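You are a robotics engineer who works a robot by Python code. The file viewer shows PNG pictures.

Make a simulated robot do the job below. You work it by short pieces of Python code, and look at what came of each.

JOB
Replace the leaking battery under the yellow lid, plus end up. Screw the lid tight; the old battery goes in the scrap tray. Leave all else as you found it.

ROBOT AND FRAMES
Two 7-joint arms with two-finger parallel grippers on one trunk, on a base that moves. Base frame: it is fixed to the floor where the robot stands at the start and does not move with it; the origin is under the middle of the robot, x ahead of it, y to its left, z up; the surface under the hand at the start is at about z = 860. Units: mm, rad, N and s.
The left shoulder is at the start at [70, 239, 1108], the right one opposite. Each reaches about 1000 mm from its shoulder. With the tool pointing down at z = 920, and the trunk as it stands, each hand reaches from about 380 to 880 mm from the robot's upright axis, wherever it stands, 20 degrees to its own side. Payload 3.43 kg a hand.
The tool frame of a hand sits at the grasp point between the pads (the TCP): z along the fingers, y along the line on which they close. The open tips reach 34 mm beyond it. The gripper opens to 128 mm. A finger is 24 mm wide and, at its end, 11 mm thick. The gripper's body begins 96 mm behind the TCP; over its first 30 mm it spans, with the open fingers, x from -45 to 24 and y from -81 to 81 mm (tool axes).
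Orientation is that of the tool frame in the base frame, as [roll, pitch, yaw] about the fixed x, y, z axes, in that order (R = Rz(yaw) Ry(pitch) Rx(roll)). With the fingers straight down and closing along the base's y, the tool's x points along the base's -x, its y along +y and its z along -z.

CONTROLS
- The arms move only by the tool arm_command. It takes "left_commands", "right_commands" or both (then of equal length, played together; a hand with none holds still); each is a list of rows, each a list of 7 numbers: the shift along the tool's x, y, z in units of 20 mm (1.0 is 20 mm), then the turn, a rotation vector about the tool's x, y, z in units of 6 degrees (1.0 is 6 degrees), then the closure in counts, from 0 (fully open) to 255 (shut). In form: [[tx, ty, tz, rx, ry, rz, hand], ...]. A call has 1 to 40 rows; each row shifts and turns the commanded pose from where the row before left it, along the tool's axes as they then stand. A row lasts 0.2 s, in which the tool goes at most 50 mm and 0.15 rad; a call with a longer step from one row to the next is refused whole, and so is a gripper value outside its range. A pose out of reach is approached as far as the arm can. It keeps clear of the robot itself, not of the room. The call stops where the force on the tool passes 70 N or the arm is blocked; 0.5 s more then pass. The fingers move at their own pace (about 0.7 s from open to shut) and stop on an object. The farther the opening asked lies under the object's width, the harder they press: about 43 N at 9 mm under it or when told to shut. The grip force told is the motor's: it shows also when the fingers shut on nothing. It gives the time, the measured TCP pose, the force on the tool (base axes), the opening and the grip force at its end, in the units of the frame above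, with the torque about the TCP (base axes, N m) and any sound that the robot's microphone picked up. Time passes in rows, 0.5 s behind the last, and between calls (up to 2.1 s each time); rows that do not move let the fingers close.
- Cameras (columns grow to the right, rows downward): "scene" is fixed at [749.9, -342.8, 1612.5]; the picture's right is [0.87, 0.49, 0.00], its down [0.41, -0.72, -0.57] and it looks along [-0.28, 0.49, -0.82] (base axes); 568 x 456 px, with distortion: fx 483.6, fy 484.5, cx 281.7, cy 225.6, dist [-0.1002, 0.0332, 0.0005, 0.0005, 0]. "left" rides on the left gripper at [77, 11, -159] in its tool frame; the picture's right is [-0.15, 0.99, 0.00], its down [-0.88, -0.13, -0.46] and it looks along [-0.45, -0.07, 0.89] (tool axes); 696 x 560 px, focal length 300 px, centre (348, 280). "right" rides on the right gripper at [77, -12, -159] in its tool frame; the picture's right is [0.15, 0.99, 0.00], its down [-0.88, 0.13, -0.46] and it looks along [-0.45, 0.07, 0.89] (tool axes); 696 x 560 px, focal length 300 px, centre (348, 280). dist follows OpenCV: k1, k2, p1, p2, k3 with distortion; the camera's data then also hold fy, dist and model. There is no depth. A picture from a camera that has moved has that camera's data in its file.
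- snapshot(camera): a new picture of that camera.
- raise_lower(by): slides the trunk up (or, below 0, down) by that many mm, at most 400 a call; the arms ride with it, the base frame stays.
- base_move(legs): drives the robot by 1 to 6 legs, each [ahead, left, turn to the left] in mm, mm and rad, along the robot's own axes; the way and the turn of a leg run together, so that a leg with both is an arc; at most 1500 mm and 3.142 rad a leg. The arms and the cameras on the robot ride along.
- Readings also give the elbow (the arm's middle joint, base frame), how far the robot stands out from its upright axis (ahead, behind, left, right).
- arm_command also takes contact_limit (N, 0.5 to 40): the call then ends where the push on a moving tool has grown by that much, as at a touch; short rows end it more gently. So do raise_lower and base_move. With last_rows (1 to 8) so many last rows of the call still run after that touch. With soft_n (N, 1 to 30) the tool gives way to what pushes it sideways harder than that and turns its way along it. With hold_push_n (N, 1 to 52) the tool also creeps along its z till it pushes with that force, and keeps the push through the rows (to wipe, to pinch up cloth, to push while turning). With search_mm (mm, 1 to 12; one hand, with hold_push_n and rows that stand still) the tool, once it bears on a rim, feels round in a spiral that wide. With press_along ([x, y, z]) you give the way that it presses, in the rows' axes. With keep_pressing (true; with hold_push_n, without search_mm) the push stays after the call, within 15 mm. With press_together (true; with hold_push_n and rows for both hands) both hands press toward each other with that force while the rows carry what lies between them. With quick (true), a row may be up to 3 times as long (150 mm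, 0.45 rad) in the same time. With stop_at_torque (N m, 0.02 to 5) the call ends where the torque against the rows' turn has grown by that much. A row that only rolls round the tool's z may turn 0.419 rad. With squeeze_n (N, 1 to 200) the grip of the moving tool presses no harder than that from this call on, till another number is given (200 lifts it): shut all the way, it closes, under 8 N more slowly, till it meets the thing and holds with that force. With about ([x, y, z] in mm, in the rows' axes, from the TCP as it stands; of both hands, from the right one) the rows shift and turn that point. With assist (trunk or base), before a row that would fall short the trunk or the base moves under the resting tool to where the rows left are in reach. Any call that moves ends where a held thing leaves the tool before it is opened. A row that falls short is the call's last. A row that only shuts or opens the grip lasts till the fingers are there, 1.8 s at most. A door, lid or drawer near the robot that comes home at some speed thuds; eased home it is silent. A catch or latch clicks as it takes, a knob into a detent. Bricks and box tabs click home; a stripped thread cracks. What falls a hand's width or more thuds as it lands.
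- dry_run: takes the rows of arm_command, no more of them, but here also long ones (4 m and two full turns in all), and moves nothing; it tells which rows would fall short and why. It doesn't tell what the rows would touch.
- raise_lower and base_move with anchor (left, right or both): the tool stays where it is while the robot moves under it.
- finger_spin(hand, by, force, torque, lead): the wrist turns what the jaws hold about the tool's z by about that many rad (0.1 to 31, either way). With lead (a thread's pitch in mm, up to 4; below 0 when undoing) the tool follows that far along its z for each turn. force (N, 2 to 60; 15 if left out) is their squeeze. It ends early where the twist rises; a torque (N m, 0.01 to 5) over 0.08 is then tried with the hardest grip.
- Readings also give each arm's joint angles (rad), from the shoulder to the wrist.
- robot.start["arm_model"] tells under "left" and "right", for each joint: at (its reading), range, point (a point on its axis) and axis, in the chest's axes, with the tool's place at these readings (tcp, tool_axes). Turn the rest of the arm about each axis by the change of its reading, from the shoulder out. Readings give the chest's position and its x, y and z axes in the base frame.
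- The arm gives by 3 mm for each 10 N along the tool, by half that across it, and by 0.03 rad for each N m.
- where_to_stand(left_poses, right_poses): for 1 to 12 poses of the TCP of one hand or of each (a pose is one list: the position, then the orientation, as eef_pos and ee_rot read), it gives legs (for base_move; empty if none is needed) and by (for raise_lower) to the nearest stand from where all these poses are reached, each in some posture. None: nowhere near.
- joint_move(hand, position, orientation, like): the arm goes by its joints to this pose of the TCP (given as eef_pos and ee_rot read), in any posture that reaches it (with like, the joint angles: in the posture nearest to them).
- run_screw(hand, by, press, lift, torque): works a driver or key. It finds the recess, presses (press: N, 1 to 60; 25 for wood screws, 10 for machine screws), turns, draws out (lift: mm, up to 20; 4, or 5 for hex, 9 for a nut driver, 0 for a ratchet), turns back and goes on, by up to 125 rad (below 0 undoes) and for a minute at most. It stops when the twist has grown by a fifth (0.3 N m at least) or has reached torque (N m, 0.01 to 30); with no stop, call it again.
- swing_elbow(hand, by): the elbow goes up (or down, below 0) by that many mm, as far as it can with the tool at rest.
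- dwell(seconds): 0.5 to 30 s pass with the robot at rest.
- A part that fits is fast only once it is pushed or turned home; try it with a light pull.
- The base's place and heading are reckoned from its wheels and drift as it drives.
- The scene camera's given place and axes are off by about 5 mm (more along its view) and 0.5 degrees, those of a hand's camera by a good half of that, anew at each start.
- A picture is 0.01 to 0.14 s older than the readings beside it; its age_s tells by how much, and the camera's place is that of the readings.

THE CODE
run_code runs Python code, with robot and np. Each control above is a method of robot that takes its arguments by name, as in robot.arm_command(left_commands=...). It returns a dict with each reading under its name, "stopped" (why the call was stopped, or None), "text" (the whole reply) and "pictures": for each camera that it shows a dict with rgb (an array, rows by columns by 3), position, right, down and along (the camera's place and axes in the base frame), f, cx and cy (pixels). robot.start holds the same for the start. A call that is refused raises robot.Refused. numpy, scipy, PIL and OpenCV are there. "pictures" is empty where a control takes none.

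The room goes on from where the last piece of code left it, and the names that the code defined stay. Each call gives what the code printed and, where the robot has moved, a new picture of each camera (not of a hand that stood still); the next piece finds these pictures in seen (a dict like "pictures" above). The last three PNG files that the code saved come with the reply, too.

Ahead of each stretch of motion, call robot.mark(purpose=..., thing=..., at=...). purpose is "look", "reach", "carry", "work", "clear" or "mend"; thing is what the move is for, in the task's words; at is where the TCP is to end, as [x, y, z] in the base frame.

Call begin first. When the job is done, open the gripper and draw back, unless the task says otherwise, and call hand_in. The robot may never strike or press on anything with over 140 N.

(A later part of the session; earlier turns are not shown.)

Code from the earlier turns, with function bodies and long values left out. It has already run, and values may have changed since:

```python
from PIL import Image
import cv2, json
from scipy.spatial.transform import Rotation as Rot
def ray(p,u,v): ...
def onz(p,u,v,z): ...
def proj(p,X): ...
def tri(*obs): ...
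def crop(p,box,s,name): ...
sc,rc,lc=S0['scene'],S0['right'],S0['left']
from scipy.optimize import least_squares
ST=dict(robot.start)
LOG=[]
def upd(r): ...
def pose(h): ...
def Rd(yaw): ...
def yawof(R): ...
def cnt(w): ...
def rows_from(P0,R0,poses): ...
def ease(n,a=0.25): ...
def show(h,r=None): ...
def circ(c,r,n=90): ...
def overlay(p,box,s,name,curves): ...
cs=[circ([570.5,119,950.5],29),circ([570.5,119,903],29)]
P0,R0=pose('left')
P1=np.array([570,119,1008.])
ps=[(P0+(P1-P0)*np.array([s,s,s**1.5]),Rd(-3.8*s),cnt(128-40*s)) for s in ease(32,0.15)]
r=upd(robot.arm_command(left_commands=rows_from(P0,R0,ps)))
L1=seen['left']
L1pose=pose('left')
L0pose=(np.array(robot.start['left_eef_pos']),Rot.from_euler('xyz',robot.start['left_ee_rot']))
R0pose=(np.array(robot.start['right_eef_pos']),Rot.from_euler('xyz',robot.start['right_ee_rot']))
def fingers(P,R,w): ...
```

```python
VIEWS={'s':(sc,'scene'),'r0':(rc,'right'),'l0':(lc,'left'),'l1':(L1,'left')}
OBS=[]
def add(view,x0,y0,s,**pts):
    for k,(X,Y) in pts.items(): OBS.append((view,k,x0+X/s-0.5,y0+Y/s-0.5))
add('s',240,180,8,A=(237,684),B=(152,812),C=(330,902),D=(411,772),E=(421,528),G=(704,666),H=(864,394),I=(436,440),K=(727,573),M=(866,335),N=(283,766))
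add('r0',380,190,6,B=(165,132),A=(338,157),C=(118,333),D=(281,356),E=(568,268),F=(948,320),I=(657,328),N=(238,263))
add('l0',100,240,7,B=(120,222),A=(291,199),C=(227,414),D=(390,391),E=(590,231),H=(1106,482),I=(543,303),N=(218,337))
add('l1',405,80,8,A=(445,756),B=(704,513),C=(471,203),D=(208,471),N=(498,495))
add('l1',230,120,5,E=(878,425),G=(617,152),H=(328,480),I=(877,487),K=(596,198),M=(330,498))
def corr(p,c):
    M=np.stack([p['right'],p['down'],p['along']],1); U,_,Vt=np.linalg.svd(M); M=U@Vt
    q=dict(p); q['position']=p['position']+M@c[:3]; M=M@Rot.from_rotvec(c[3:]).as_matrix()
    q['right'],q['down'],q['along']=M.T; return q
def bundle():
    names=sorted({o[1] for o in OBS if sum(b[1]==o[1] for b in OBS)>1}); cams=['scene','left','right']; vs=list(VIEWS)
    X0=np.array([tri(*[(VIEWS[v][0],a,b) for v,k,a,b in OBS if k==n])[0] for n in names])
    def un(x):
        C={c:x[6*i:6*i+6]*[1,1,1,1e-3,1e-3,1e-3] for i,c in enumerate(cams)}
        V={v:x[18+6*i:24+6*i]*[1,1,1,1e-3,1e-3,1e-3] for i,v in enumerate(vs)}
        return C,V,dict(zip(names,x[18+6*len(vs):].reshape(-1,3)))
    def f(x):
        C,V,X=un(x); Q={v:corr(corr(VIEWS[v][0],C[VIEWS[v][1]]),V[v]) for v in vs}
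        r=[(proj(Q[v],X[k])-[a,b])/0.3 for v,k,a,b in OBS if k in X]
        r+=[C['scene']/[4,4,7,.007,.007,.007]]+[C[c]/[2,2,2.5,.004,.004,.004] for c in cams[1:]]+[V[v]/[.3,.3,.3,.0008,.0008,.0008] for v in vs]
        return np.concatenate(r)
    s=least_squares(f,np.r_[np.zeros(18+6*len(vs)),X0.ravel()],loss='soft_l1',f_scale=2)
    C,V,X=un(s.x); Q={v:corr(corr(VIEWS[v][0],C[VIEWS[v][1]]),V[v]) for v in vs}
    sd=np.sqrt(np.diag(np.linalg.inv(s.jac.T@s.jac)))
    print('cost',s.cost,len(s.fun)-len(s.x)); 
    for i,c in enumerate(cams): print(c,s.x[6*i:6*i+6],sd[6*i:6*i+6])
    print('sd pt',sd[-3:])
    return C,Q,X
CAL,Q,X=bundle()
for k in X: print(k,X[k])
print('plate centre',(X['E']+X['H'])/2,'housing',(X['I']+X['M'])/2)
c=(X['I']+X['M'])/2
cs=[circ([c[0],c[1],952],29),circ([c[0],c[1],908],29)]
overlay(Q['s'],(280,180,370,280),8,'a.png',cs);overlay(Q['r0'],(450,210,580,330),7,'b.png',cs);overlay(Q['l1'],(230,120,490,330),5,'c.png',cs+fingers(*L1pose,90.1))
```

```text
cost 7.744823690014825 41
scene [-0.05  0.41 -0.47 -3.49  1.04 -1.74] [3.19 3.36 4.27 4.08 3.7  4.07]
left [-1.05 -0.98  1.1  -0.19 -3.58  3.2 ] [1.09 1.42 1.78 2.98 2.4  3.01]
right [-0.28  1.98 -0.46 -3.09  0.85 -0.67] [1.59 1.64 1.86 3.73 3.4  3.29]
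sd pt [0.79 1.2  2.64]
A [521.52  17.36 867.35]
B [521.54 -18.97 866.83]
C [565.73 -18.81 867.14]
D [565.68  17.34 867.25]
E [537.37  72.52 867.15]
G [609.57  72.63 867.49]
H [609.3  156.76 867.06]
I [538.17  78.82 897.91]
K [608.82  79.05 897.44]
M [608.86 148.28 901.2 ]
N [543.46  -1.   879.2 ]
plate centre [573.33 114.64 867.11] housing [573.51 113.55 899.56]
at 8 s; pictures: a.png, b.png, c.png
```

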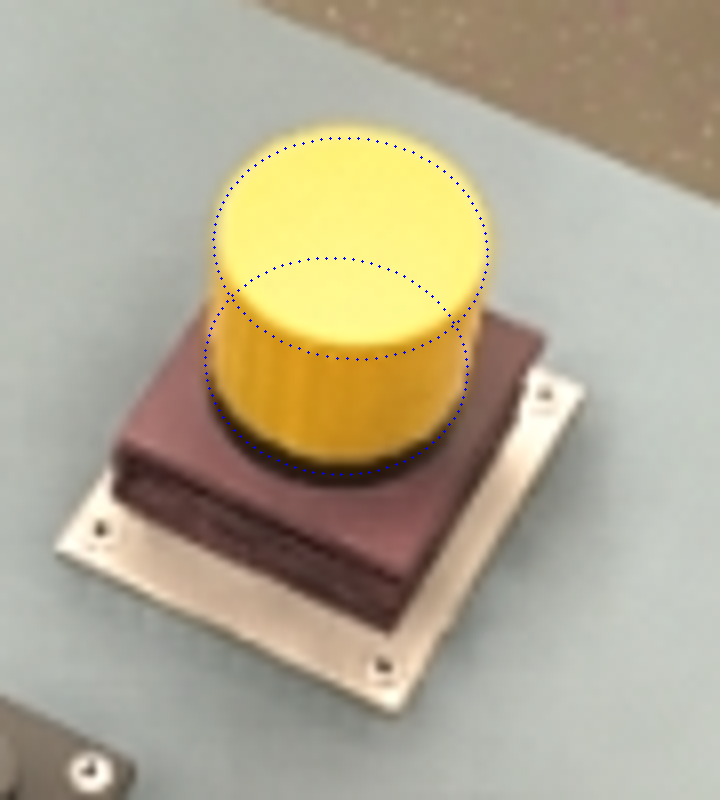

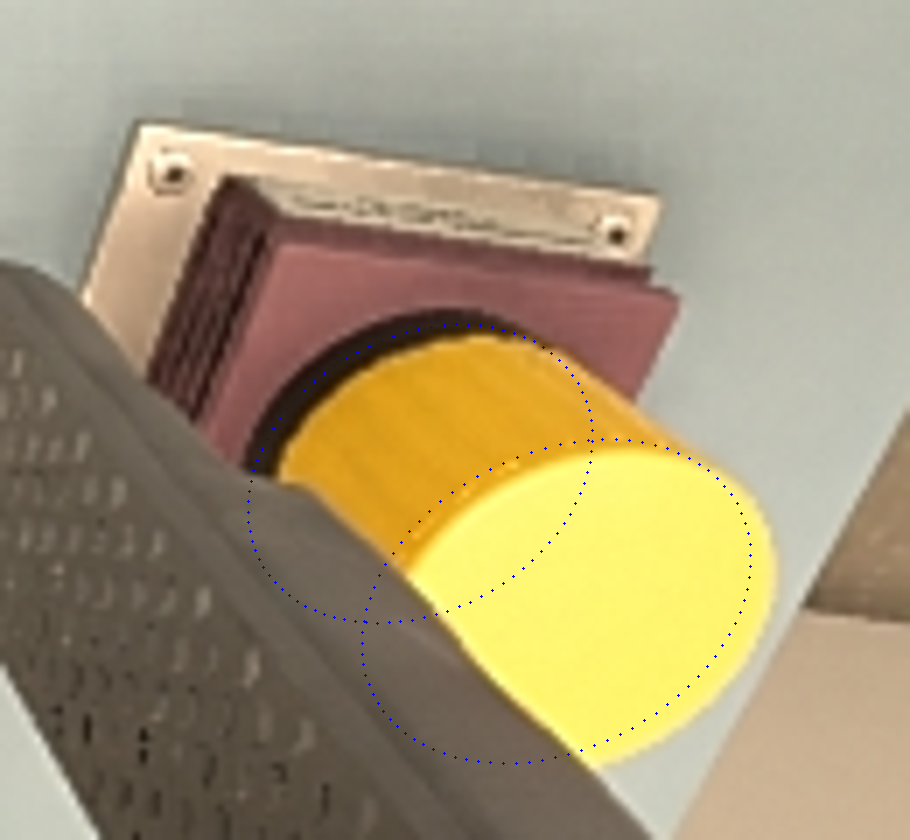

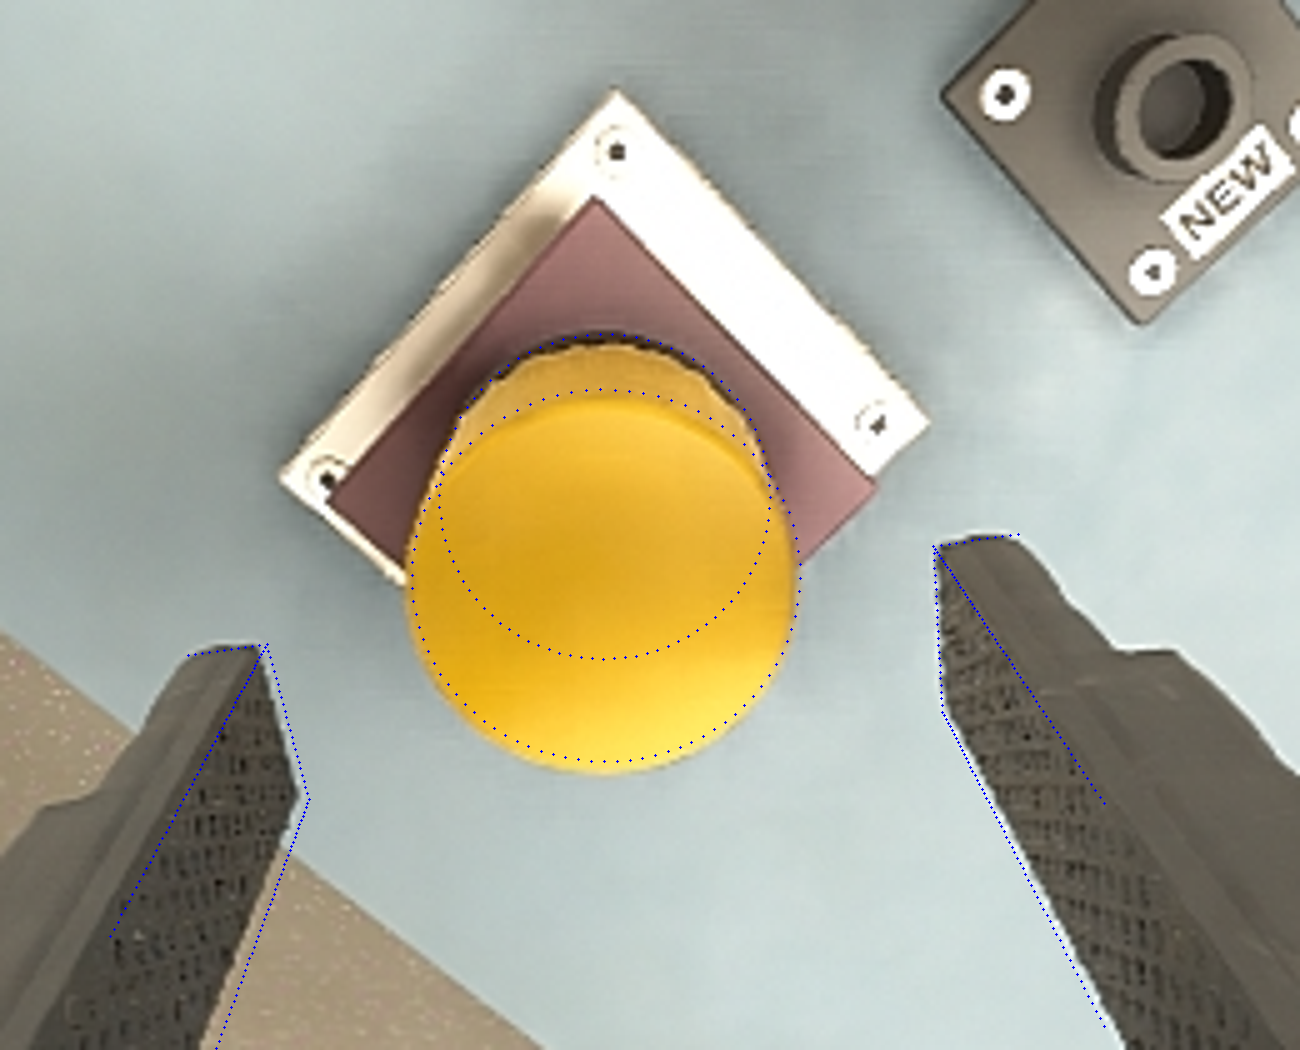

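```python
AX=np.array([573.4,114.6])
robot.mark(purpose="reach",thing="yellow lid",at=[573.4,114.6,953])
P0,R0=pose('left'); P1=np.array([*AX,953.]); y0=yawof(R0)
ps=[(P0+(P1-P0)*np.array([min(1,2*s),min(1,2*s),s]),Rd(y0),cnt(88-12*s)) for s in ease(7,0.3)]
rows=rows_from(P0,R0,ps)+[[0,0,0,0,0,0,cnt(62)],[0,0,0,0,0,0,255],[0,0,0,0,0,0,255],[0,0,0,0,0,0,255]]
r=upd(robot.arm_command(left_commands=rows)); print(r['text']); show('left')
```

```text
time: 10.6
left_eef_pos: [574.4, 113.9, 952.7]
left_ee_rot: [3.14, 0.005, -0.655]
left_wrist_force: [0.7, -1.2, -0.1]
left_mean force: [0.23, -0.51, 0.1]
left_ft_torque: [-0.02, -0.07, 0.0]
left_gripper_width: 56.7
left_grip_force: 43.1
left_joint angles: [1.665, 0.532, -1.47, 1.838, 1.688, -1.693, -2.478]
left_elbow: [454.5, 427.6, 1145.5]
right_eef_pos: [513.9, -95.9, 1073.8]
right_ee_rot: [-3.141, -0.002, -3.141]
right_wrist_force: [0.4, 0.3, -0.2]
right_mean force: [0.1, 0.1, 0.05]
right_ft_torque: [0.01, 0.01, 0.0]
right_gripper_width: 128.2
right_grip_force: 0.1
right_joint angles: [1.724, 0.459, -1.185, 1.895, -1.281, 1.948, -1.623]
right_elbow: [461.6, -400.8, 1180.1]
left joints allow a turn about the tool's z of: [0.524, -5.585]
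trunk travel left (down, up): [-588.0, 352.0]
robot x, y, heading: [0.7, -0.0, -0.004]
stands out: [651.0, 299.0, 497.0, 479.0]
chest position: [5.4, -0.1, 1107.2]
chest axes: [[1.0, -0.0001, -0.0046], [0.0001, 1.0, 0.0001], [0.0046, -0.0001, 1.0]]
t 10.6 stopped None pos [574.4 113.9 952.7] yaw 2.487 z-axis [-0.0049, 0.0018, -1.0] F [0.7, -1.2, -0.1] T [-0.02, -0.07, 0.0] w 56.7 gf 43.1 q [1.665, 0.532, -1.47, 1.838, 1.688, -1.693, -2.478]
at 11 s; pictures: scene, left
```

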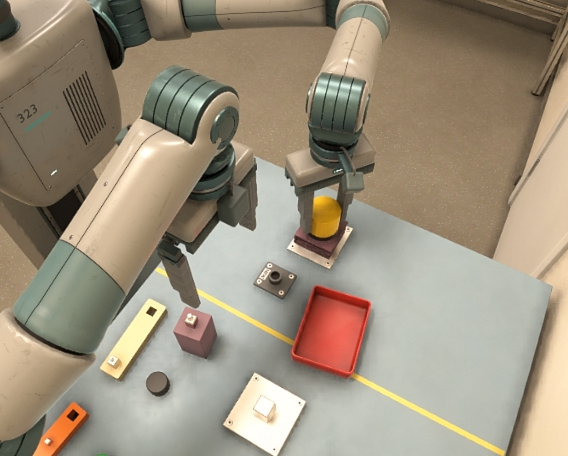

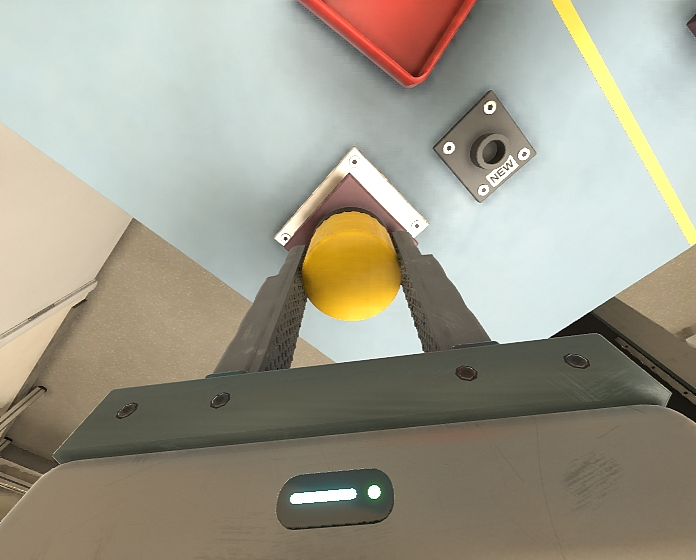

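```python
L2=seen['left']; L2pose=pose('left')
robot.mark(purpose="work",thing="yellow lid (unscrew)",at=[574,114,955])
U6=np.radians(6)
def spin(angs,lead,g=255): # + = clockwise from above (about the tool's z)
    return [[0,0,float(a/(2*np.pi)*lead/20),0,0,float(a/U6),g] for a in angs]
angs=-np.array([.04,.08,.12,.16,.2,.25,.25,.25,.25,.25,.25,.25,.25,.25,.19,.1]); print(angs.sum())
r=upd(robot.arm_command(left_commands=spin(angs,3),stop_at_torque=2.5)); print(r['text']); show('left')
```

```text
-3.1399999999999997
time: 14.5
left_eef_pos: [572.5, 115.7, 953.6]
left_ee_rot: [3.141, 0.004, 2.483]
left_wrist_force: [-3.8, 0.6, -0.8]
left_ft_torque: [0.01, -0.05, -0.06]
left_gripper_width: 56.7
left_grip_force: 43.1
left_joint angles: [1.787, 0.538, -1.637, 1.845, 1.758, -1.562, 0.642]
left_elbow: [448.7, 429.6, 1191.7]
right_eef_pos: [513.6, -95.7, 1074.0]
right_ee_rot: [-3.141, -0.002, -3.141]
right_wrist_force: [0.0, 0.2, -0.1]
right_ft_torque: [0.01, 0.02, -0.02]
right_gripper_width: 128.2
right_grip_force: 0.1
right_joint angles: [1.724, 0.459, -1.185, 1.894, -1.281, 1.948, -1.625]
right_elbow: [461.6, -400.8, 1180.1]
left joints allow a turn about the tool's z of: [3.665, -2.443]
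trunk travel left (down, up): [-588.0, 352.0]
robot x, y, heading: [0.7, -0.0, -0.004]
stands out: [631.0, 299.0, 499.0, 478.0]
chest position: [3.5, -1.0, 1108.1]
chest axes: [[1.0, 0.0, -0.0039], [0.0, 1.0, -0.0002], [0.0039, 0.0002, 1.0]]
t 14.5 stopped None pos [572.5 115.7 953.6] yaw -0.659 z-axis [0.0035, -0.002, -1.0] F [-3.8, 0.6, -0.8] T [0.01, -0.05, -0.06] w 56.7 gf 43.1 q [1.787, 0.538, -1.637, 1.845, 1.758, -1.562, 0.642]
at 14 s; pictures: scene, left
```

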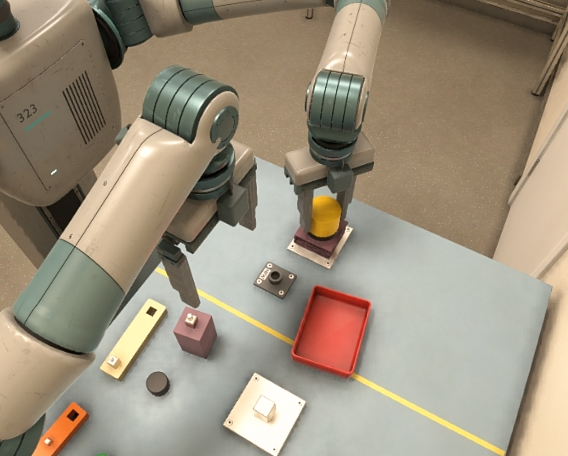

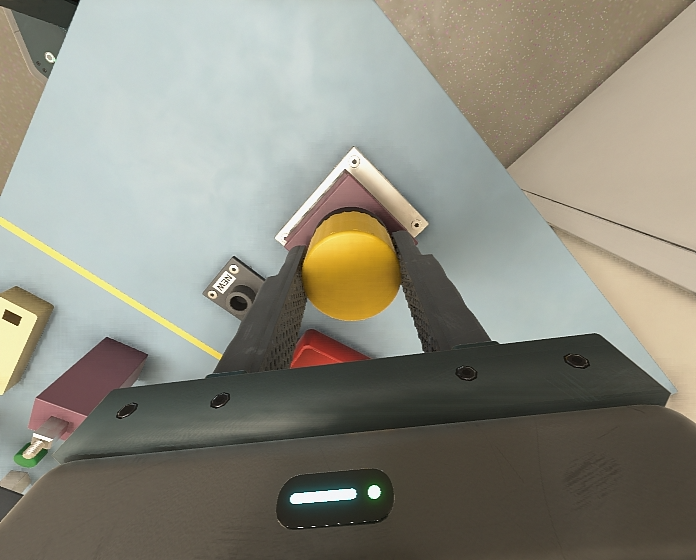

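```python
L3=seen['left']; L3pose=pose('left')
angs=-np.array([.1,.2,.27,.27,.27,.27,.27,.27,.22,.1]); print(angs.sum())
rows=spin(angs,3)+[[0,0,-1.2/20,0,0,0,255]]*2+[[0,0,0,0,0,0,255]]*2
r=upd(robot.arm_command(left_commands=rows)); print(r['text']); show('left')
```

```text
-2.24
time: 17.3
left_eef_pos: [572.7, 113.5, 953.3]
left_ee_rot: [3.14, 0.004, -1.555]
left_wrist_force: [-2.1, -3.2, -6.6]
left_mean force: [-2.2, -2.26, -5.94]
left_ft_torque: [-0.03, -0.06, -0.02]
left_gripper_width: 56.7
left_grip_force: 42.7
left_joint angles: [1.899, 0.52, -1.787, 1.84, 1.829, -1.452, 2.862]
left_elbow: [438.8, 422.5, 1224.1]
right_eef_pos: [514.0, -95.9, 1073.8]
right_ee_rot: [-3.141, -0.002, -3.141]
right_wrist_force: [0.1, -0.6, -0.3]
right_mean force: [-0.47, 0.44, 0.02]
right_ft_torque: [0.01, -0.02, 0.01]
right_gripper_width: 128.2
right_grip_force: 0.0
right_joint angles: [1.724, 0.459, -1.185, 1.895, -1.281, 1.948, -1.623]
right_elbow: [461.6, -400.8, 1180.1]
left joints allow a turn about the tool's z of: [5.76, -0.175]
trunk travel left (down, up): [-588.0, 352.0]
robot x, y, heading: [0.7, -0.0, -0.004]
stands out: [638.0, 299.0, 497.0, 479.0]
chest position: [4.3, -1.1, 1106.9]
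chest axes: [[1.0, 0.0, -0.0047], [0.0, 1.0, 0.0001], [0.0047, -0.0001, 1.0]]
t 17.3 stopped None pos [572.7 113.5 953.3] yaw 1.587 z-axis [-0.0017, 0.004, -1.0] F [-2.1, -3.2, -6.6] T [-0.03, -0.06, -0.02] w 56.7 gf 42.7 q [1.899, 0.52, -1.787, 1.84, 1.829, -1.452, 2.862]
at 17 s; pictures: scene, left
```

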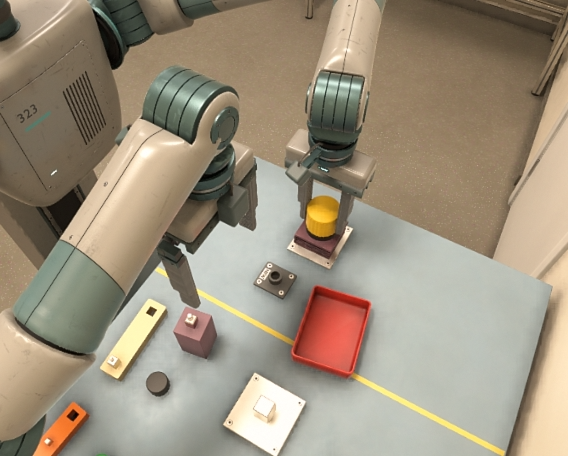

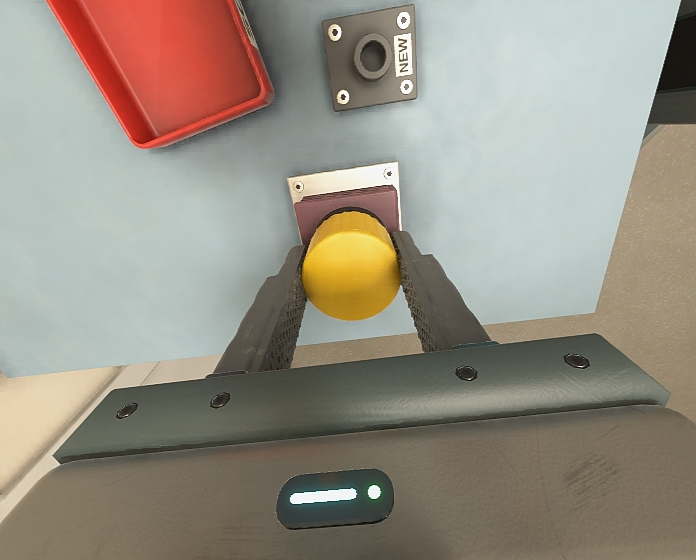

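```python
L4=seen['left']; L4pose=pose('left')
from scipy import ndimage as ndi
X['F']=X['E']+X['H']-X['G']
def findscrew(p,uv,rad=5):
    g=p['rgb'].astype(float).mean(2); d=ndi.gaussian_filter(g,2.6)-ndi.gaussian_filter(g,1.2)
    u,v=np.round(uv).astype(int)
    if not(rad+2<u<g.shape[1]-rad-2 and rad+2<v<g.shape[0]-rad-2): return None
    w=d[v-rad:v+rad+1,u-rad:u+rad+1]; j,i=np.unravel_index(w.argmax(),w.shape); u+=i-rad; v+=j-rad
    du=0.5*(d[v,u-1]-d[v,u+1])/(d[v,u-1]-2*d[v,u]+d[v,u+1]); dv=0.5*(d[v-1,u]-d[v+1,u])/(d[v-1,u]-2*d[v,u]+d[v+1,u])
    return u+du,v+dv,d[v,u]
def addauto(name,p,cam,keys):
    VIEWS[name]=(p,cam); q=corr(p,CAL[cam])
    for k in keys:
        uv=proj(q,X[k]); f=findscrew(p,uv)
        if f: print(name,k,uv,np.array(f)); OBS.append((name,k,f[0],f[1]))
addauto('l2',L2,'left','ABCDEGH');addauto('l3',L3,'left','ABFH');addauto('l4',L4,'left','ABCDEG')
def pnp(name):
    p,cam=VIEWS[name]; q=corr(p,CAL[cam]); ob=[o for o in OBS if o[0]==name and o[1] in X]
    f=lambda c: np.r_[np.concatenate([(proj(corr(q,c),X[k])-[a,b])/.3 for _,k,a,b in ob]),c/[3,3,3,.002,.002,.002]]
    s=least_squares(f,np.zeros(6),x_scale=[1,1,1,1e-3,1e-3,1e-3],loss='soft_l1'); q2=corr(q,s.x); print(name,'cam',q2['position'],'delta',q2['position']-q['position'],s.x[3:]*1e3,s.cost); return q2
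for n in('l1','l2','l3','l4'): pnp(n)
CAL,Q,X=bundle(); print((X['E']+X['H']+X['F']+X['G'])/4)
for n in('l1','l2','l3','l4'): pnp(n)
for p,(P,R) in((L2,L2pose),(L3,L3pose),(L4,L4pose)): print(R.inv().apply(p['position']-P))
```

```text
l2 A [483.69 189.44] [483.34 189.74  51.98]
l2 B [524.56 153.18] [523.83 153.64  61.01]
l2 C [490.84 105.75] [489.72 106.89  83.12]
l2 D [449.14 146.67] [448.53 147.55  72.18]
l2 E [416.36 225.06] [416.5  225.55  60.79]
l2 G [354.   160.37] [354.08 161.55  78.12]
l2 H [284.46 237.48] [284.93 238.06  72.8 ]
l3 A [233.43 270.34] [233.31 269.06  54.51]
l3 B [211.89 295.43] [211.77 294.55  39.52]
l3 F [353.91 162.99] [353.88 161.31  76.61]
l3 H [416.04 226.53] [416.28 224.81  73.01]
l4 A [406.83  86.35] [406.17  86.31  54.67]
l4 B [404.09  18.86] [403.08  19.56  56.88]
l4 C [334.92  30.93] [334.69  31.83  72.3 ]
l4 D [342.99  96.41] [342.68  96.61  76.95]
l4 E [389.37 173.51] [388.86 173.4   73.69]
l4 G [297.67 186.61] [297.57 186.46  74.99]
l1 cam [ 625.16   61.67 1166.21] delta [ 0.05  0.   -0.07] [-0.24  0.09  0.09] 0.5622828790084802
l2 cam [ 629.86   58.33 1109.19] delta [ 0.56 -0.44  1.02] [ 0.43 -0.78  2.23] 2.267283308950426
l3 cam [ 517.5   170.99 1110.24] delta [ 0.81 -0.95  0.07] [-0.01 -0.11  1.01] 0.6389629987954921
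l4 cam [ 564.14   35.65 1111.79] delta [-0.25  0.05  1.32] [ 0.28 -0.34  0.61] 1.2287666125741015
cost 15.714768399900304 74
scene [ 0.02  0.43 -0.58 -3.47  0.78 -2.32] [3.14 3.32 3.55 3.97 3.68 3.58]
left [-1.03 -0.04  1.33  2.82 -3.29  3.35] [0.57 1.07 1.7  2.51 1.69 2.3 ]
right [-0.07  1.55 -0.28 -2.85  0.68  0.2 ] [1.35 1.5  1.83 3.54 3.16 2.85]
sd pt [0.43 0.56 2.27]
[572.95 115.05 866.63]
l1 cam [ 624.44   62.64 1165.89] delta [-0.    0.32 -0.61] [-0.66  0.27 -0.66] 1.6707348022199713
l2 cam [ 629.12   59.19 1108.77] delta [ 0.49 -0.24  0.37] [ 0.14 -0.71  1.01] 0.7199193772847527
l3 cam [ 517.49  170.9  1110.26] delta [ 0.13 -0.37 -0.14] [-0.02  0.14 -0.16] 0.35571299319025074
l4 cam [ 564.05   36.66 1111.1 ] delta [-0.45  0.12  0.4 ] [ 0.16  0.15 -0.19] 0.302158892542866
[  75.83   11.51 -157.26]
[  77.41   11.4  -158.3 ]
[  76.61   10.77 -158.89]
at 17 s; pictures: none, as the robot has not moved
```

```python
robot.mark(purpose="work",thing="yellow lid (unscrew)",at=[573,115,958])
back=np.array([.2,.36]+[.41]*10+[.36,.24,.12]); print(back.sum())
rows=[[0,0,2.0/20,0,0,0,255],[0,0,0,0,0,0,cnt(70)]]+spin(back,0,cnt(70))+[[0,0,0,0,0,0,255]]*2
r=upd(robot.arm_command(left_commands=rows)); show('left')
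if not r['stopped'] and np.linalg.norm(r['left_wrist_force'])<8 and r['left_grip_force']>35:
    angs=-np.array([.1,.2]+[.3]*7+[.2,.1]); print(angs.sum())
    rows=spin(angs,3); rows[0][2]-=1/20; rows[1][2]-=1/20
    r=upd(robot.arm_command(left_commands=rows)); print(r['text']); show('left')
```

```text
5.380000000000001
t 22.0 stopped None pos [573.6 113.6 955.8] yaw 2.487 z-axis [-0.0002, -0.0019, -1.0] F [0.7, -2.0, -0.1] T [0.0, -0.01, 0.03] w 55.9 gf 42.9 q [1.677, 0.532, -1.475, 1.838, 1.696, -1.689, -2.48]
-2.7
time: 24.8
left_eef_pos: [571.3, 115.0, 957.1]
left_ee_rot: [3.142, 0.002, 2.042]
left_wrist_force: [-2.0, 1.1, -5.7]
left_ft_torque: [0.03, -0.07, -0.03]
left_gripper_width: 55.9
left_grip_force: 42.3
left_joint angles: [1.772, 0.538, -1.607, 1.843, 1.749, -1.588, 0.206]
left_elbow: [446.0, 430.6, 1183.9]
right_eef_pos: [513.9, -95.4, 1073.9]
right_ee_rot: [-3.141, -0.002, -3.141]
right_wrist_force: [0.1, 0.1, 0.1]
right_ft_torque: [0.01, 0.01, 0.03]
right_gripper_width: 128.2
right_grip_force: 0.2
right_joint angles: [1.723, 0.459, -1.185, 1.897, -1.281, 1.948, -1.623]
right_elbow: [457.7, -402.1, 1180.5]
left joints allow a turn about the tool's z of: [3.142, -2.793]
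trunk travel left (down, up): [-588.0, 352.0]
robot x, y, heading: [0.7, -0.0, -0.004]
stands out: [641.0, 299.0, 497.0, 478.0]
chest position: [5.9, 2.1, 1108.1]
chest axes: [[1.0, 0.0, -0.0047], [0.0, 1.0, -0.0004], [0.0047, 0.0004, 1.0]]
t 24.8 stopped None pos [571.3 115.  957.1] yaw -1.100 z-axis [0.0005, -0.002, -1.0] F [-2.0, 1.1, -5.7] T [0.03, -0.07, -0.03] w 55.9 gf 42.3 q [1.772, 0.538, -1.607, 1.843, 1.749, -1.588, 0.206]
at 25 s; pictures: scene, left
```

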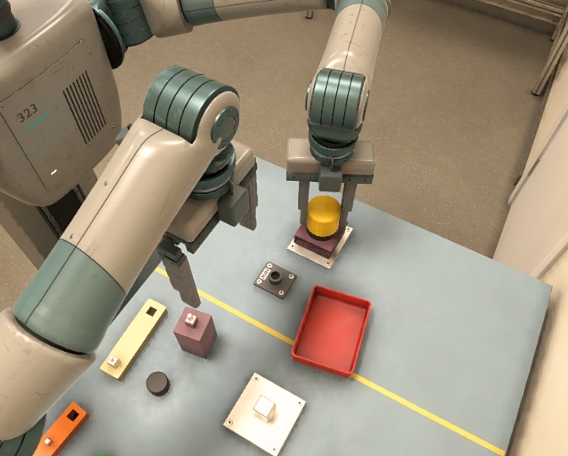

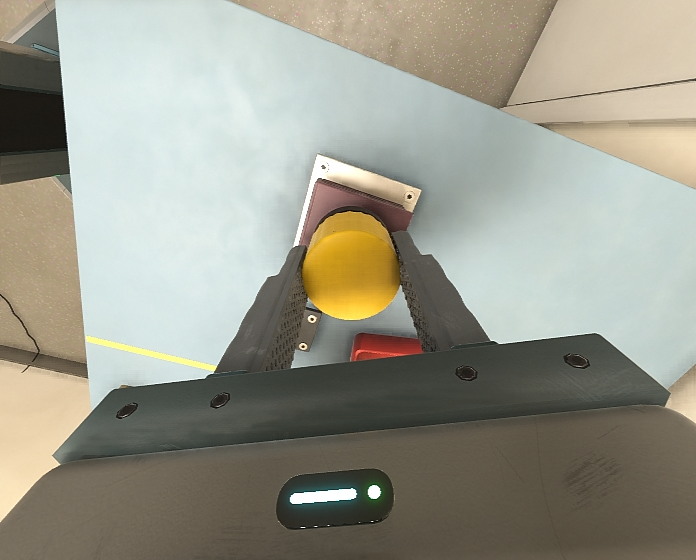

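```python
L5=seen['left']
angs=-np.array([.1,.2]+[.3]*7+[.18,.1]); print(angs.sum())
r=upd(robot.arm_command(left_commands=spin(angs,3))); print(r['text']); show('left')
```

```text
-2.68
time: 27.5
left_eef_pos: [571.6, 113.9, 956.1]
left_ee_rot: [3.141, 0.001, -1.558]
left_wrist_force: [-1.9, -2.6, -6.2]
left_ft_torque: [0.02, -0.09, -0.06]
left_gripper_width: 56.1
left_grip_force: 43.1
left_joint angles: [1.908, 0.52, -1.794, 1.84, 1.838, -1.447, 2.854]
left_elbow: [441.1, 424.7, 1228.9]
right_eef_pos: [513.9, -95.8, 1073.8]
right_ee_rot: [-3.141, -0.002, -3.141]
right_wrist_force: [-0.3, 0.2, 0.2]
right_ft_torque: [0.01, 0.02, 0.01]
right_gripper_width: 128.2
right_grip_force: 0.0
right_joint angles: [1.724, 0.459, -1.185, 1.895, -1.281, 1.948, -1.623]
right_elbow: [459.3, -401.2, 1179.6]
left joints allow a turn about the tool's z of: [5.76, -0.175]
trunk travel left (down, up): [-588.0, 352.0]
robot x, y, heading: [0.7, -0.0, -0.004]
stands out: [638.0, 299.0, 497.0, 479.0]
chest position: [6.0, 1.6, 1107.6]
chest axes: [[1.0, 0.0, -0.0047], [0.0, 1.0, 0.0001], [0.0047, -0.0001, 1.0]]
t 27.5 stopped None pos [571.6 113.9 956.1] yaw 1.584 z-axis [-0.0006, 0.001, -1.0] F [-1.9, -2.6, -6.2] T [0.02, -0.09, -0.06] w 56.1 gf 43.1 q [1.908, 0.52, -1.794, 1.84, 1.838, -1.447, 2.854]
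at 27 s; pictures: scene, left
```

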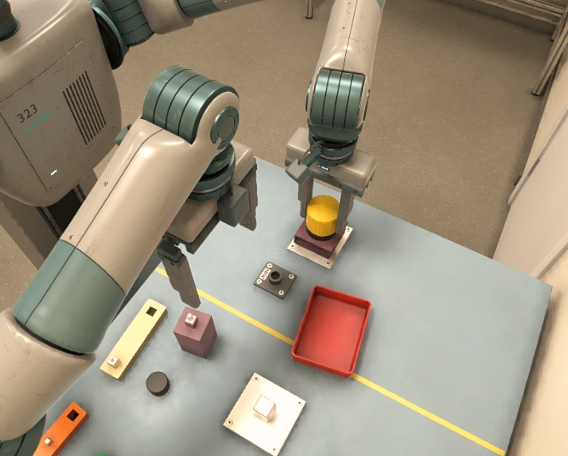

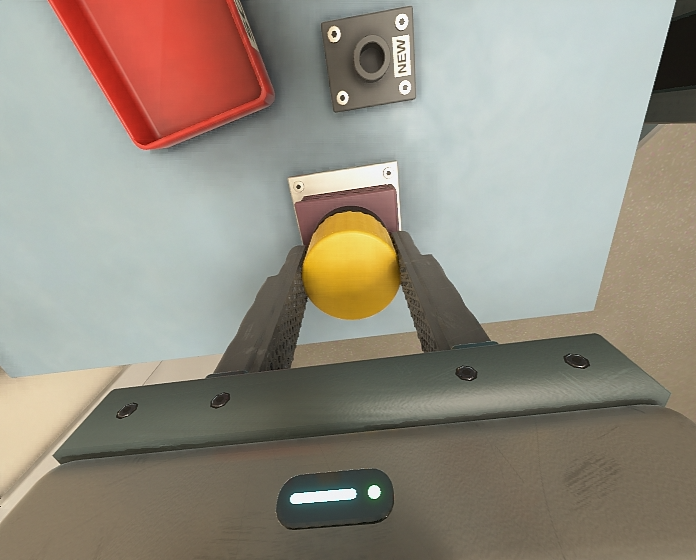

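```python
L6=seen['left']
robot.mark(purpose="work",thing="yellow lid (unscrew)",at=[573,115,961])
rows=[[0,0,2.0/20,0,0,0,255],[0,0,0,0,0,0,cnt(70)]]+spin(back,0,cnt(70))+[[0,0,0,0,0,0,255]]*2
r=upd(robot.arm_command(left_commands=rows)); show('left'); G3=pose('left')
if not r['stopped'] and np.linalg.norm(r['left_wrist_force'])<8 and r['left_grip_force']>35:
    angs=-np.array([.1,.2]+[.3]*7+[.2,.1]); print(angs.sum())
    rows=spin(angs,3); rows[0][2]-=1/20; rows[1][2]-=1/20
    r=upd(robot.arm_command(left_commands=rows)); print(r['text']); show('left')
```

```text
t 32.3 stopped None pos [572.5 114.8 957. ] yaw 2.488 z-axis [-0.002, 0.0023, -1.0] F [-1.3, 1.8, -0.2] T [0.01, -0.03, -0.02] w 56.6 gf 43.0 q [1.667, 0.531, -1.463, 1.836, 1.691, -1.702, -2.478]
-2.7
time: 35.1
left_eef_pos: [572.5, 116.0, 957.6]
left_ee_rot: [-3.14, 0.004, 2.041]
left_wrist_force: [-2.3, 0.9, -6.0]
left_ft_torque: [0.03, -0.05, -0.06]
left_gripper_width: 56.6
left_grip_force: 43.1
left_joint angles: [1.775, 0.538, -1.607, 1.841, 1.752, -1.585, 0.202]
left_elbow: [448.5, 431.9, 1184.8]
right_eef_pos: [513.9, -95.4, 1073.8]
right_ee_rot: [-3.141, -0.002, -3.141]
right_wrist_force: [0.3, -0.6, -0.7]
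right_ft_torque: [0.04, 0.01, 0.03]
right_gripper_width: 128.2
right_grip_force: 0.0
right_joint angles: [1.723, 0.459, -1.185, 1.897, -1.281, 1.948, -1.623]
right_elbow: [458.7, -401.1, 1180.7]
left joints allow a turn about the tool's z of: [3.142, -2.793]
trunk travel left (down, up): [-588.0, 352.0]
robot x, y, heading: [0.7, -0.0, -0.004]
stands out: [641.0, 299.0, 497.0, 478.0]
chest position: [6.0, 2.1, 1108.1]
chest axes: [[1.0, 0.0001, -0.0047], [-0.0001, 1.0, -0.0004], [0.0047, 0.0004, 1.0]]
t 35.1 stopped None pos [572.5 116.  957.6] yaw -1.101 z-axis [0.0004, -0.0043, -1.0] F [-2.3, 0.9, -6.0] T [0.03, -0.05, -0.06] w 56.6 gf 43.1 q [1.775, 0.538, -1.607, 1.841, 1.752, -1.585, 0.202]
at 35 s; pictures: scene, left
```

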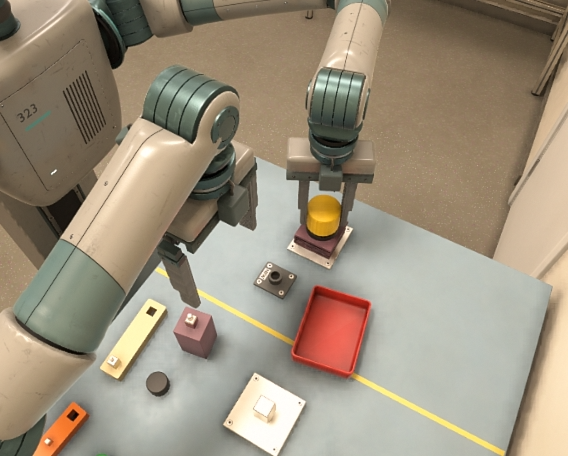

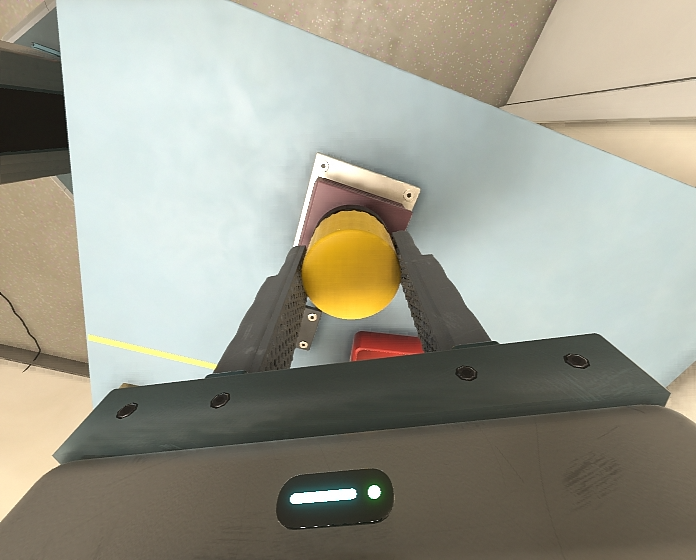

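```python
L7=seen['left']
addauto('l5',L5,'left','FHCD');addauto('l6',L6,'left','ABCDEG');addauto('l7',L7,'left','FHCD')
for n in('l2','l3','l4','l5','l6','l7'): pnp(n)
def lidarea(p):
    a=p['rgb'][200:330,290:410].astype(float); m=(a[...,0]-a[...,2]>80)&(a[...,1]-a[...,2]>50); ys,xs=np.nonzero(m); return m.sum(),xs.mean()+290,ys.mean()+200
for p in(L2,L3,L4,L5,L6,L7): print(lidarea(p))
a=np.hstack([sc['rgb'][185:275,285:360],seen['scene']['rgb'][185:275,285:360]]); Image.fromarray(a).resize((150*9,90*9),Image.BICUBIC).save('a.png')
```

```text
l5 F [323.19 165.84] [323.1  166.71  67.06]
l5 H [409.11 195.45] [409.08 196.27  79.33]
l5 C [302.95 345.21] [306.99 350.01  24.39]
l5 D [311.95 317.89] [311.66 318.87  34.48]
l6 A [402.73  86.76] [404.61  86.97  55.35]
l6 B [399.28  21.23] [401.36  21.45  55.71]
l6 C [332.11  33.55] [333.81  33.63  74.7 ]
l6 D [340.41  97.11] [342.02  97.45  77.02]
l6 E [386.46 172.35] [388.28 172.64  72.62]
l6 G [296.64 185.81] [298.05 186.41  79.  ]
l7 F [323.3  164.27] [322.77 165.51  65.35]
l7 H [408.97 193.8 ] [408.57 194.84  76.85]
l7 C [303.26 343.27] [307.6  347.92  26.57]
l7 D [312.21 316.02] [311.78 317.07  40.28]
l2 cam [ 629.12   59.19 1108.77] delta [ 0.49 -0.24  0.37] [ 0.14 -0.71  1.01] 0.7199193772847527
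l3 cam [ 517.49  170.9  1110.26] delta [ 0.13 -0.37 -0.14] [-0.02  0.14 -0.16] 0.35571299319025074
l4 cam [ 564.05   36.66 1111.1 ] delta [-0.45  0.12  0.4 ] [ 0.16  0.15 -0.19] 0.302158892542866
l5 cam [ 546.62  188.45 1112.77] delta [-0.09  0.33 -1.13] [ 0.72 -0.23  1.24] 24.53925527727219
l6 cam [ 564.57   37.14 1114.29] delta [ 1.18 -0.39 -0.8 ] [ 0.1  -0.2   0.39] 0.6885147474198647
l7 cam [ 547.21  188.61 1114.21] delta [ 0.11  0.68 -0.99] [ 0.6  -0.38  1.76] 25.255209244326096
(np.int64(8360), np.float64(350.988995215311), np.float64(267.05933014354065))
(np.int64(8214), np.float64(350.46213781348916), np.float64(267.1648405161919))
(np.int64(8334), np.float64(350.76145908327334), np.float64(266.93760499160067))
(np.int64(8212), np.float64(350.23258645884073), np.float64(266.7396492937165))
(np.int64(8241), np.float64(350.59871374833153), np.float64(266.2948671277758))
(np.int64(8264), np.float64(350.12052274927396), np.float64(266.0258954501452))
at 35 s; pictures: a.png
```

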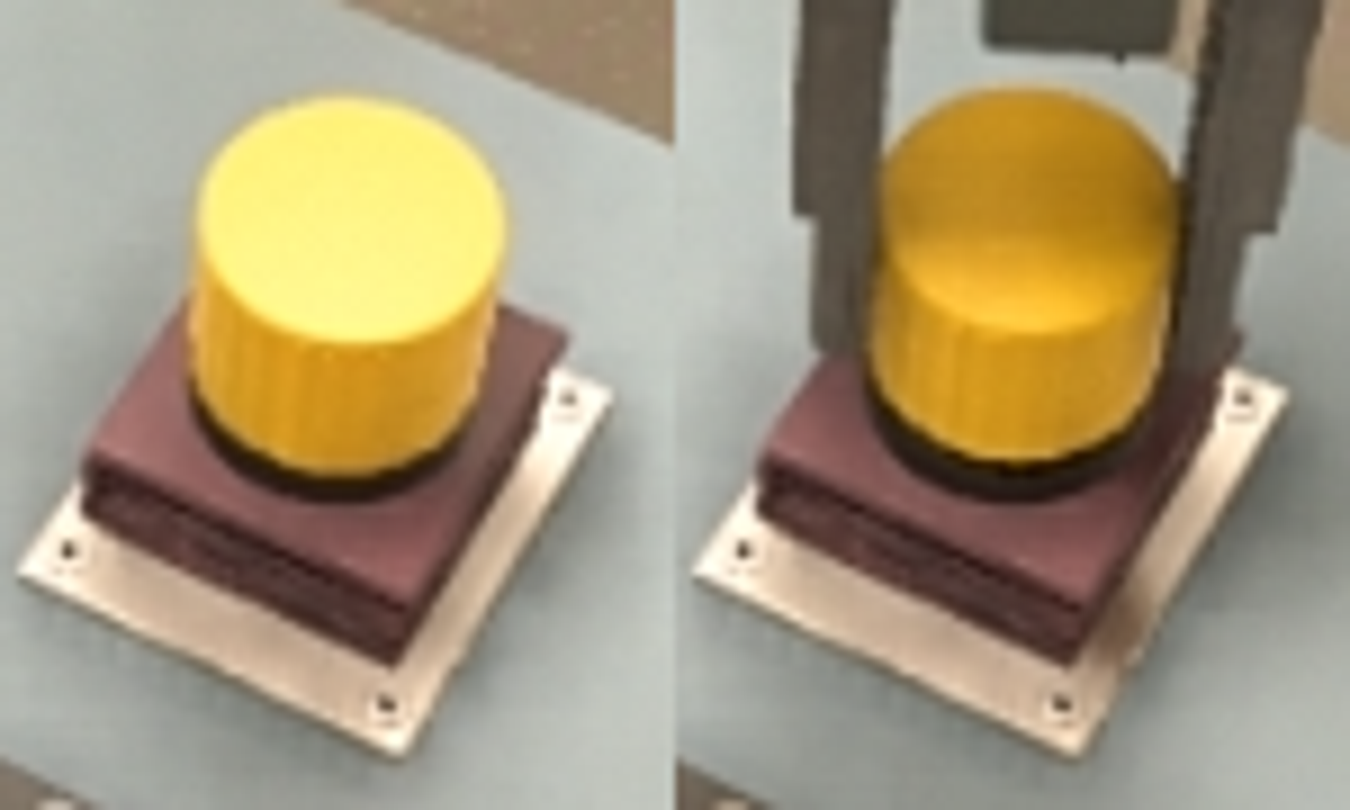

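```python
OBS[:]=[o for o in OBS if not(o[0] in('l5','l7') and o[1]=='C')]
angs=-np.array([.1,.2]+[.3]*7+[.18,.1])
r=upd(robot.arm_command(left_commands=spin(angs,2.3))); print(r['text']); show('left')
```

```text
time: 38.0
left_eef_pos: [573.7, 114.2, 959.8]
left_ee_rot: [3.14, 0.001, -1.559]
left_wrist_force: [-0.6, -0.4, -1.2]
left_ft_torque: [-0.03, 0.03, -0.01]
left_gripper_width: 56.6
left_grip_force: 42.8
left_joint angles: [1.918, 0.517, -1.801, 1.834, 1.847, -1.447, 2.848]
left_elbow: [437.7, 425.8, 1232.9]
right_eef_pos: [513.8, -95.6, 1073.8]
right_ee_rot: [-3.141, -0.002, -3.141]
right_wrist_force: [-0.1, 0.2, -0.8]
right_ft_torque: [-0.01, 0.01, 0.02]
right_gripper_width: 128.2
right_grip_force: 0.0
right_joint angles: [1.723, 0.459, -1.185, 1.895, -1.281, 1.948, -1.623]
right_elbow: [463.4, -401.0, 1180.9]
left joints allow a turn about the tool's z of: [5.76, -0.175]
trunk travel left (down, up): [-588.0, 352.0]
robot x, y, heading: [0.7, -0.0, -0.004]
stands out: [639.0, 299.0, 497.0, 479.0]
chest position: [5.8, 1.8, 1107.9]
chest axes: [[1.0, 0.0, -0.0045], [0.0, 1.0, -0.0001], [0.0045, 0.0001, 1.0]]
t 38.0 stopped None pos [573.7 114.2 959.8] yaw 1.583 z-axis [-0.0016, 0.001, -1.0] F [-0.6, -0.4, -1.2] T [-0.03, 0.03, -0.01] w 56.6 gf 42.8 q [1.918, 0.517, -1.801, 1.834, 1.847, -1.447, 2.848]
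at 38 s; pictures: scene, left
```

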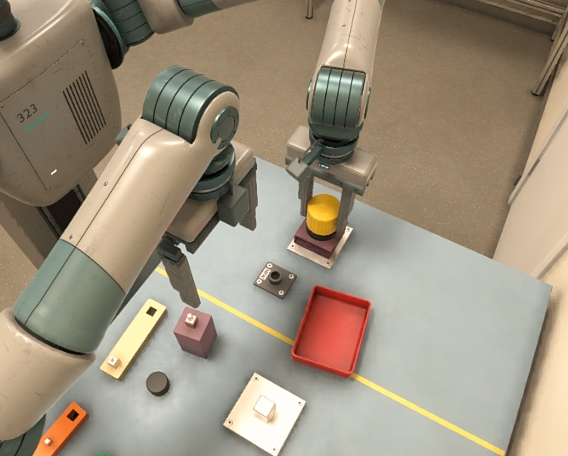

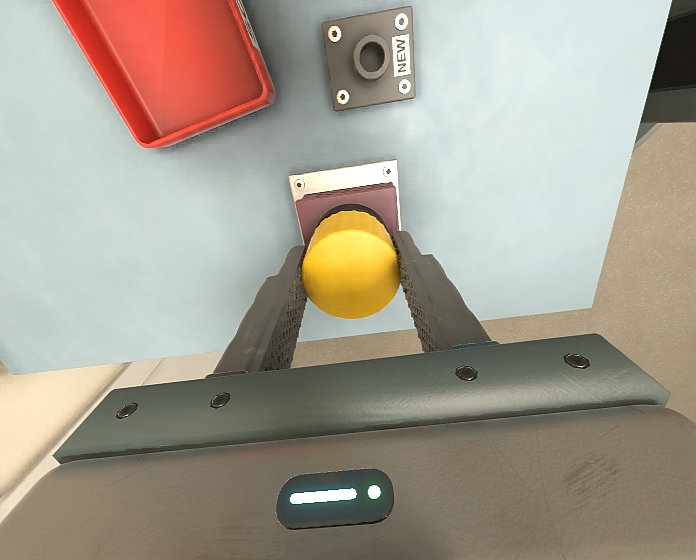

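```python
L8=seen['left']; LFREE=pose('left'); qfree=ST['left_joint angles']
robot.mark(purpose="carry",thing="yellow lid (lift off, hold aside)",at=[410,230,1030])
UP1=[[0,0,-2/20,0,0,0,255],[0,0,-4/20,0,0,0,255],[0,0,-4/20,0,0,0,255]]
r=upd(robot.arm_command(left_commands=UP1,contact_limit=10)); show('left')
def bez(pts,s):
    pts=[np.array(p,float) for p in pts]
    while len(pts)>1: pts=[a+(b-a)*s for a,b in zip(pts,pts[1:])]
    return pts[0]
def path(way,n,rad=30,a=0.25):
    # polyline with rounded corners, sampled with eased speed; gives points and their share of the way
    way=[np.array(w,float) for w in way]; pts=[way[0]]
    for i in range(1,len(way)-1):
        d0,d1=way[i-1]-way[i],way[i+1]-way[i]; l0,l1=np.linalg.norm(d0),np.linalg.norm(d1)
        A=way[i]+d0/l0*min(rad,l0*(1 if i==1 else .5)); B=way[i]+d1/l1*min(rad,l1*(1 if i==len(way)-2 else .5))
        pts+=[bez([A,way[i],B],s) for s in np.linspace(0,1,20)]
    pts=np.array(pts+[way[-1]]); L=np.r_[0,np.cumsum(np.linalg.norm(np.diff(pts,axis=0),axis=1))]; S=ease(n,a)
    return np.stack([np.interp(S*L[-1],L,pts[:,k]) for k in range(3)],1),S
if not r['stopped'] and abs(r['left_wrist_force'][2])<4:
    P0,R0=pose('left'); pts,S=path([P0,[P0[0],P0[1],1030],[410,230,1030]],14,rad=22,a=.35)
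    AWAY=rows_from(P0,R0,[(p,R0,255) for p in pts])
    print(robot.dry_run(left_commands=AWAY)['text'])
    r=upd(robot.arm_command(left_commands=AWAY)); print(r['text']); show('left')
```

```text
t 39.8 stopped None pos [573.6 115.  971.3] yaw 1.581 z-axis [-0.0006, 0.001, -1.0] F [-1.1, 0.1, -0.8] T [0.01, 0.01, 0.02] w 56.6 gf 42.7 q [1.93, 0.518, -1.791, 1.827, 1.862, -1.463, 2.841]
every row is in reach
time: 43.0
left_eef_pos: [410.5, 230.0, 1029.6]
left_ee_rot: [3.141, 0.001, -1.561]
left_wrist_force: [-0.5, 0.6, -1.2]
left_ft_torque: [-0.02, 0.0, 0.0]
left_gripper_width: 56.6
left_grip_force: 42.6
left_joint angles: [2.143, 0.901, -1.73, 2.332, 2.025, -1.548, 2.978]
left_elbow: [316.8, 554.1, 1263.9]
right_eef_pos: [513.4, -94.7, 1074.9]
right_ee_rot: [-3.141, -0.002, -3.141]
right_wrist_force: [0.3, -0.4, -0.3]
right_ft_torque: [0.0, 0.01, -0.01]
right_gripper_width: 128.2
right_grip_force: 0.1
right_joint angles: [1.723, 0.459, -1.187, 1.894, -1.283, 1.948, -1.625]
right_elbow: [463.4, -401.0, 1180.9]
left joints allow a turn about the tool's z of: [6.109, 0.0]
trunk travel left (down, up): [-588.0, 352.0]
robot x, y, heading: [0.7, -0.0, -0.004]
stands out: [568.0, 299.0, 630.0, 478.0]
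chest position: [4.0, 1.0, 1108.1]
chest axes: [[1.0, 0.0, -0.0038], [0.0, 1.0, -0.0007], [0.0038, 0.0007, 1.0]]
t 43.0 stopped None pos [ 410.5  230.  1029.6] yaw 1.581 z-axis [-0.0006, 0.001, -1.0] F [-0.5, 0.6, -1.2] T [-0.02, 0.0, 0.0] w 56.6 gf 42.6 q [2.143, 0.901, -1.73, 2.332, 2.025, -1.548, 2.978]
at 43 s; pictures: scene, left
```

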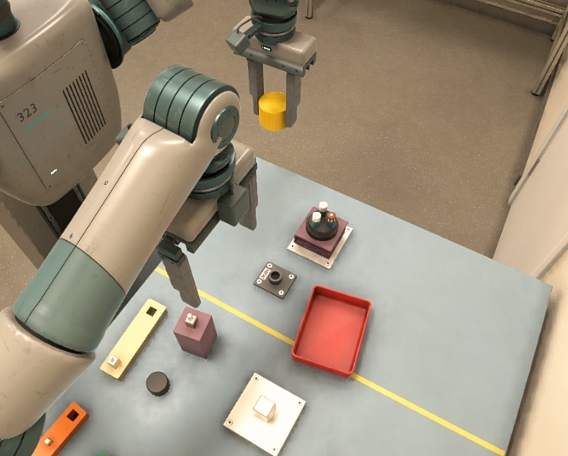

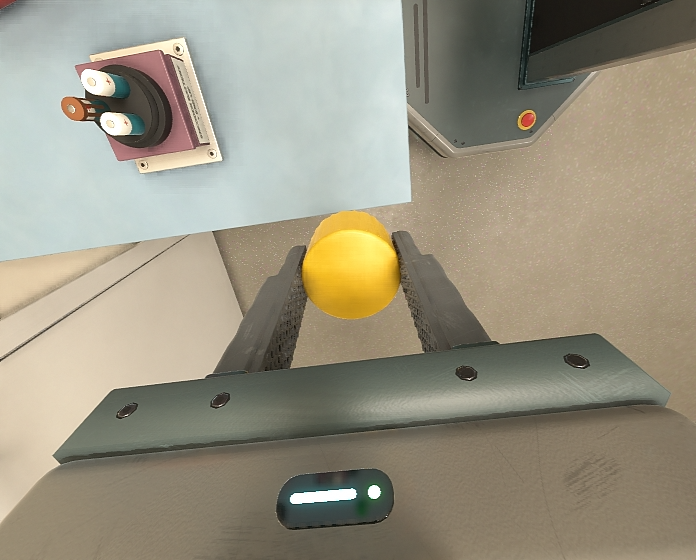

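```python
L9=seen['left']; S9=seen['scene']; rr=robot.snapshot(camera='right'); R9=rr['pictures']['right']; print(rr['text'])
crop(L9,(50,25,235,185),7,'a.png'); crop(R9,(455,215,565,325),9,'b.png'); crop(S9,(285,190,360,270),12,'c.png')
```

```text
taken
at 43 s; pictures: a.png, b.png, c.png
```

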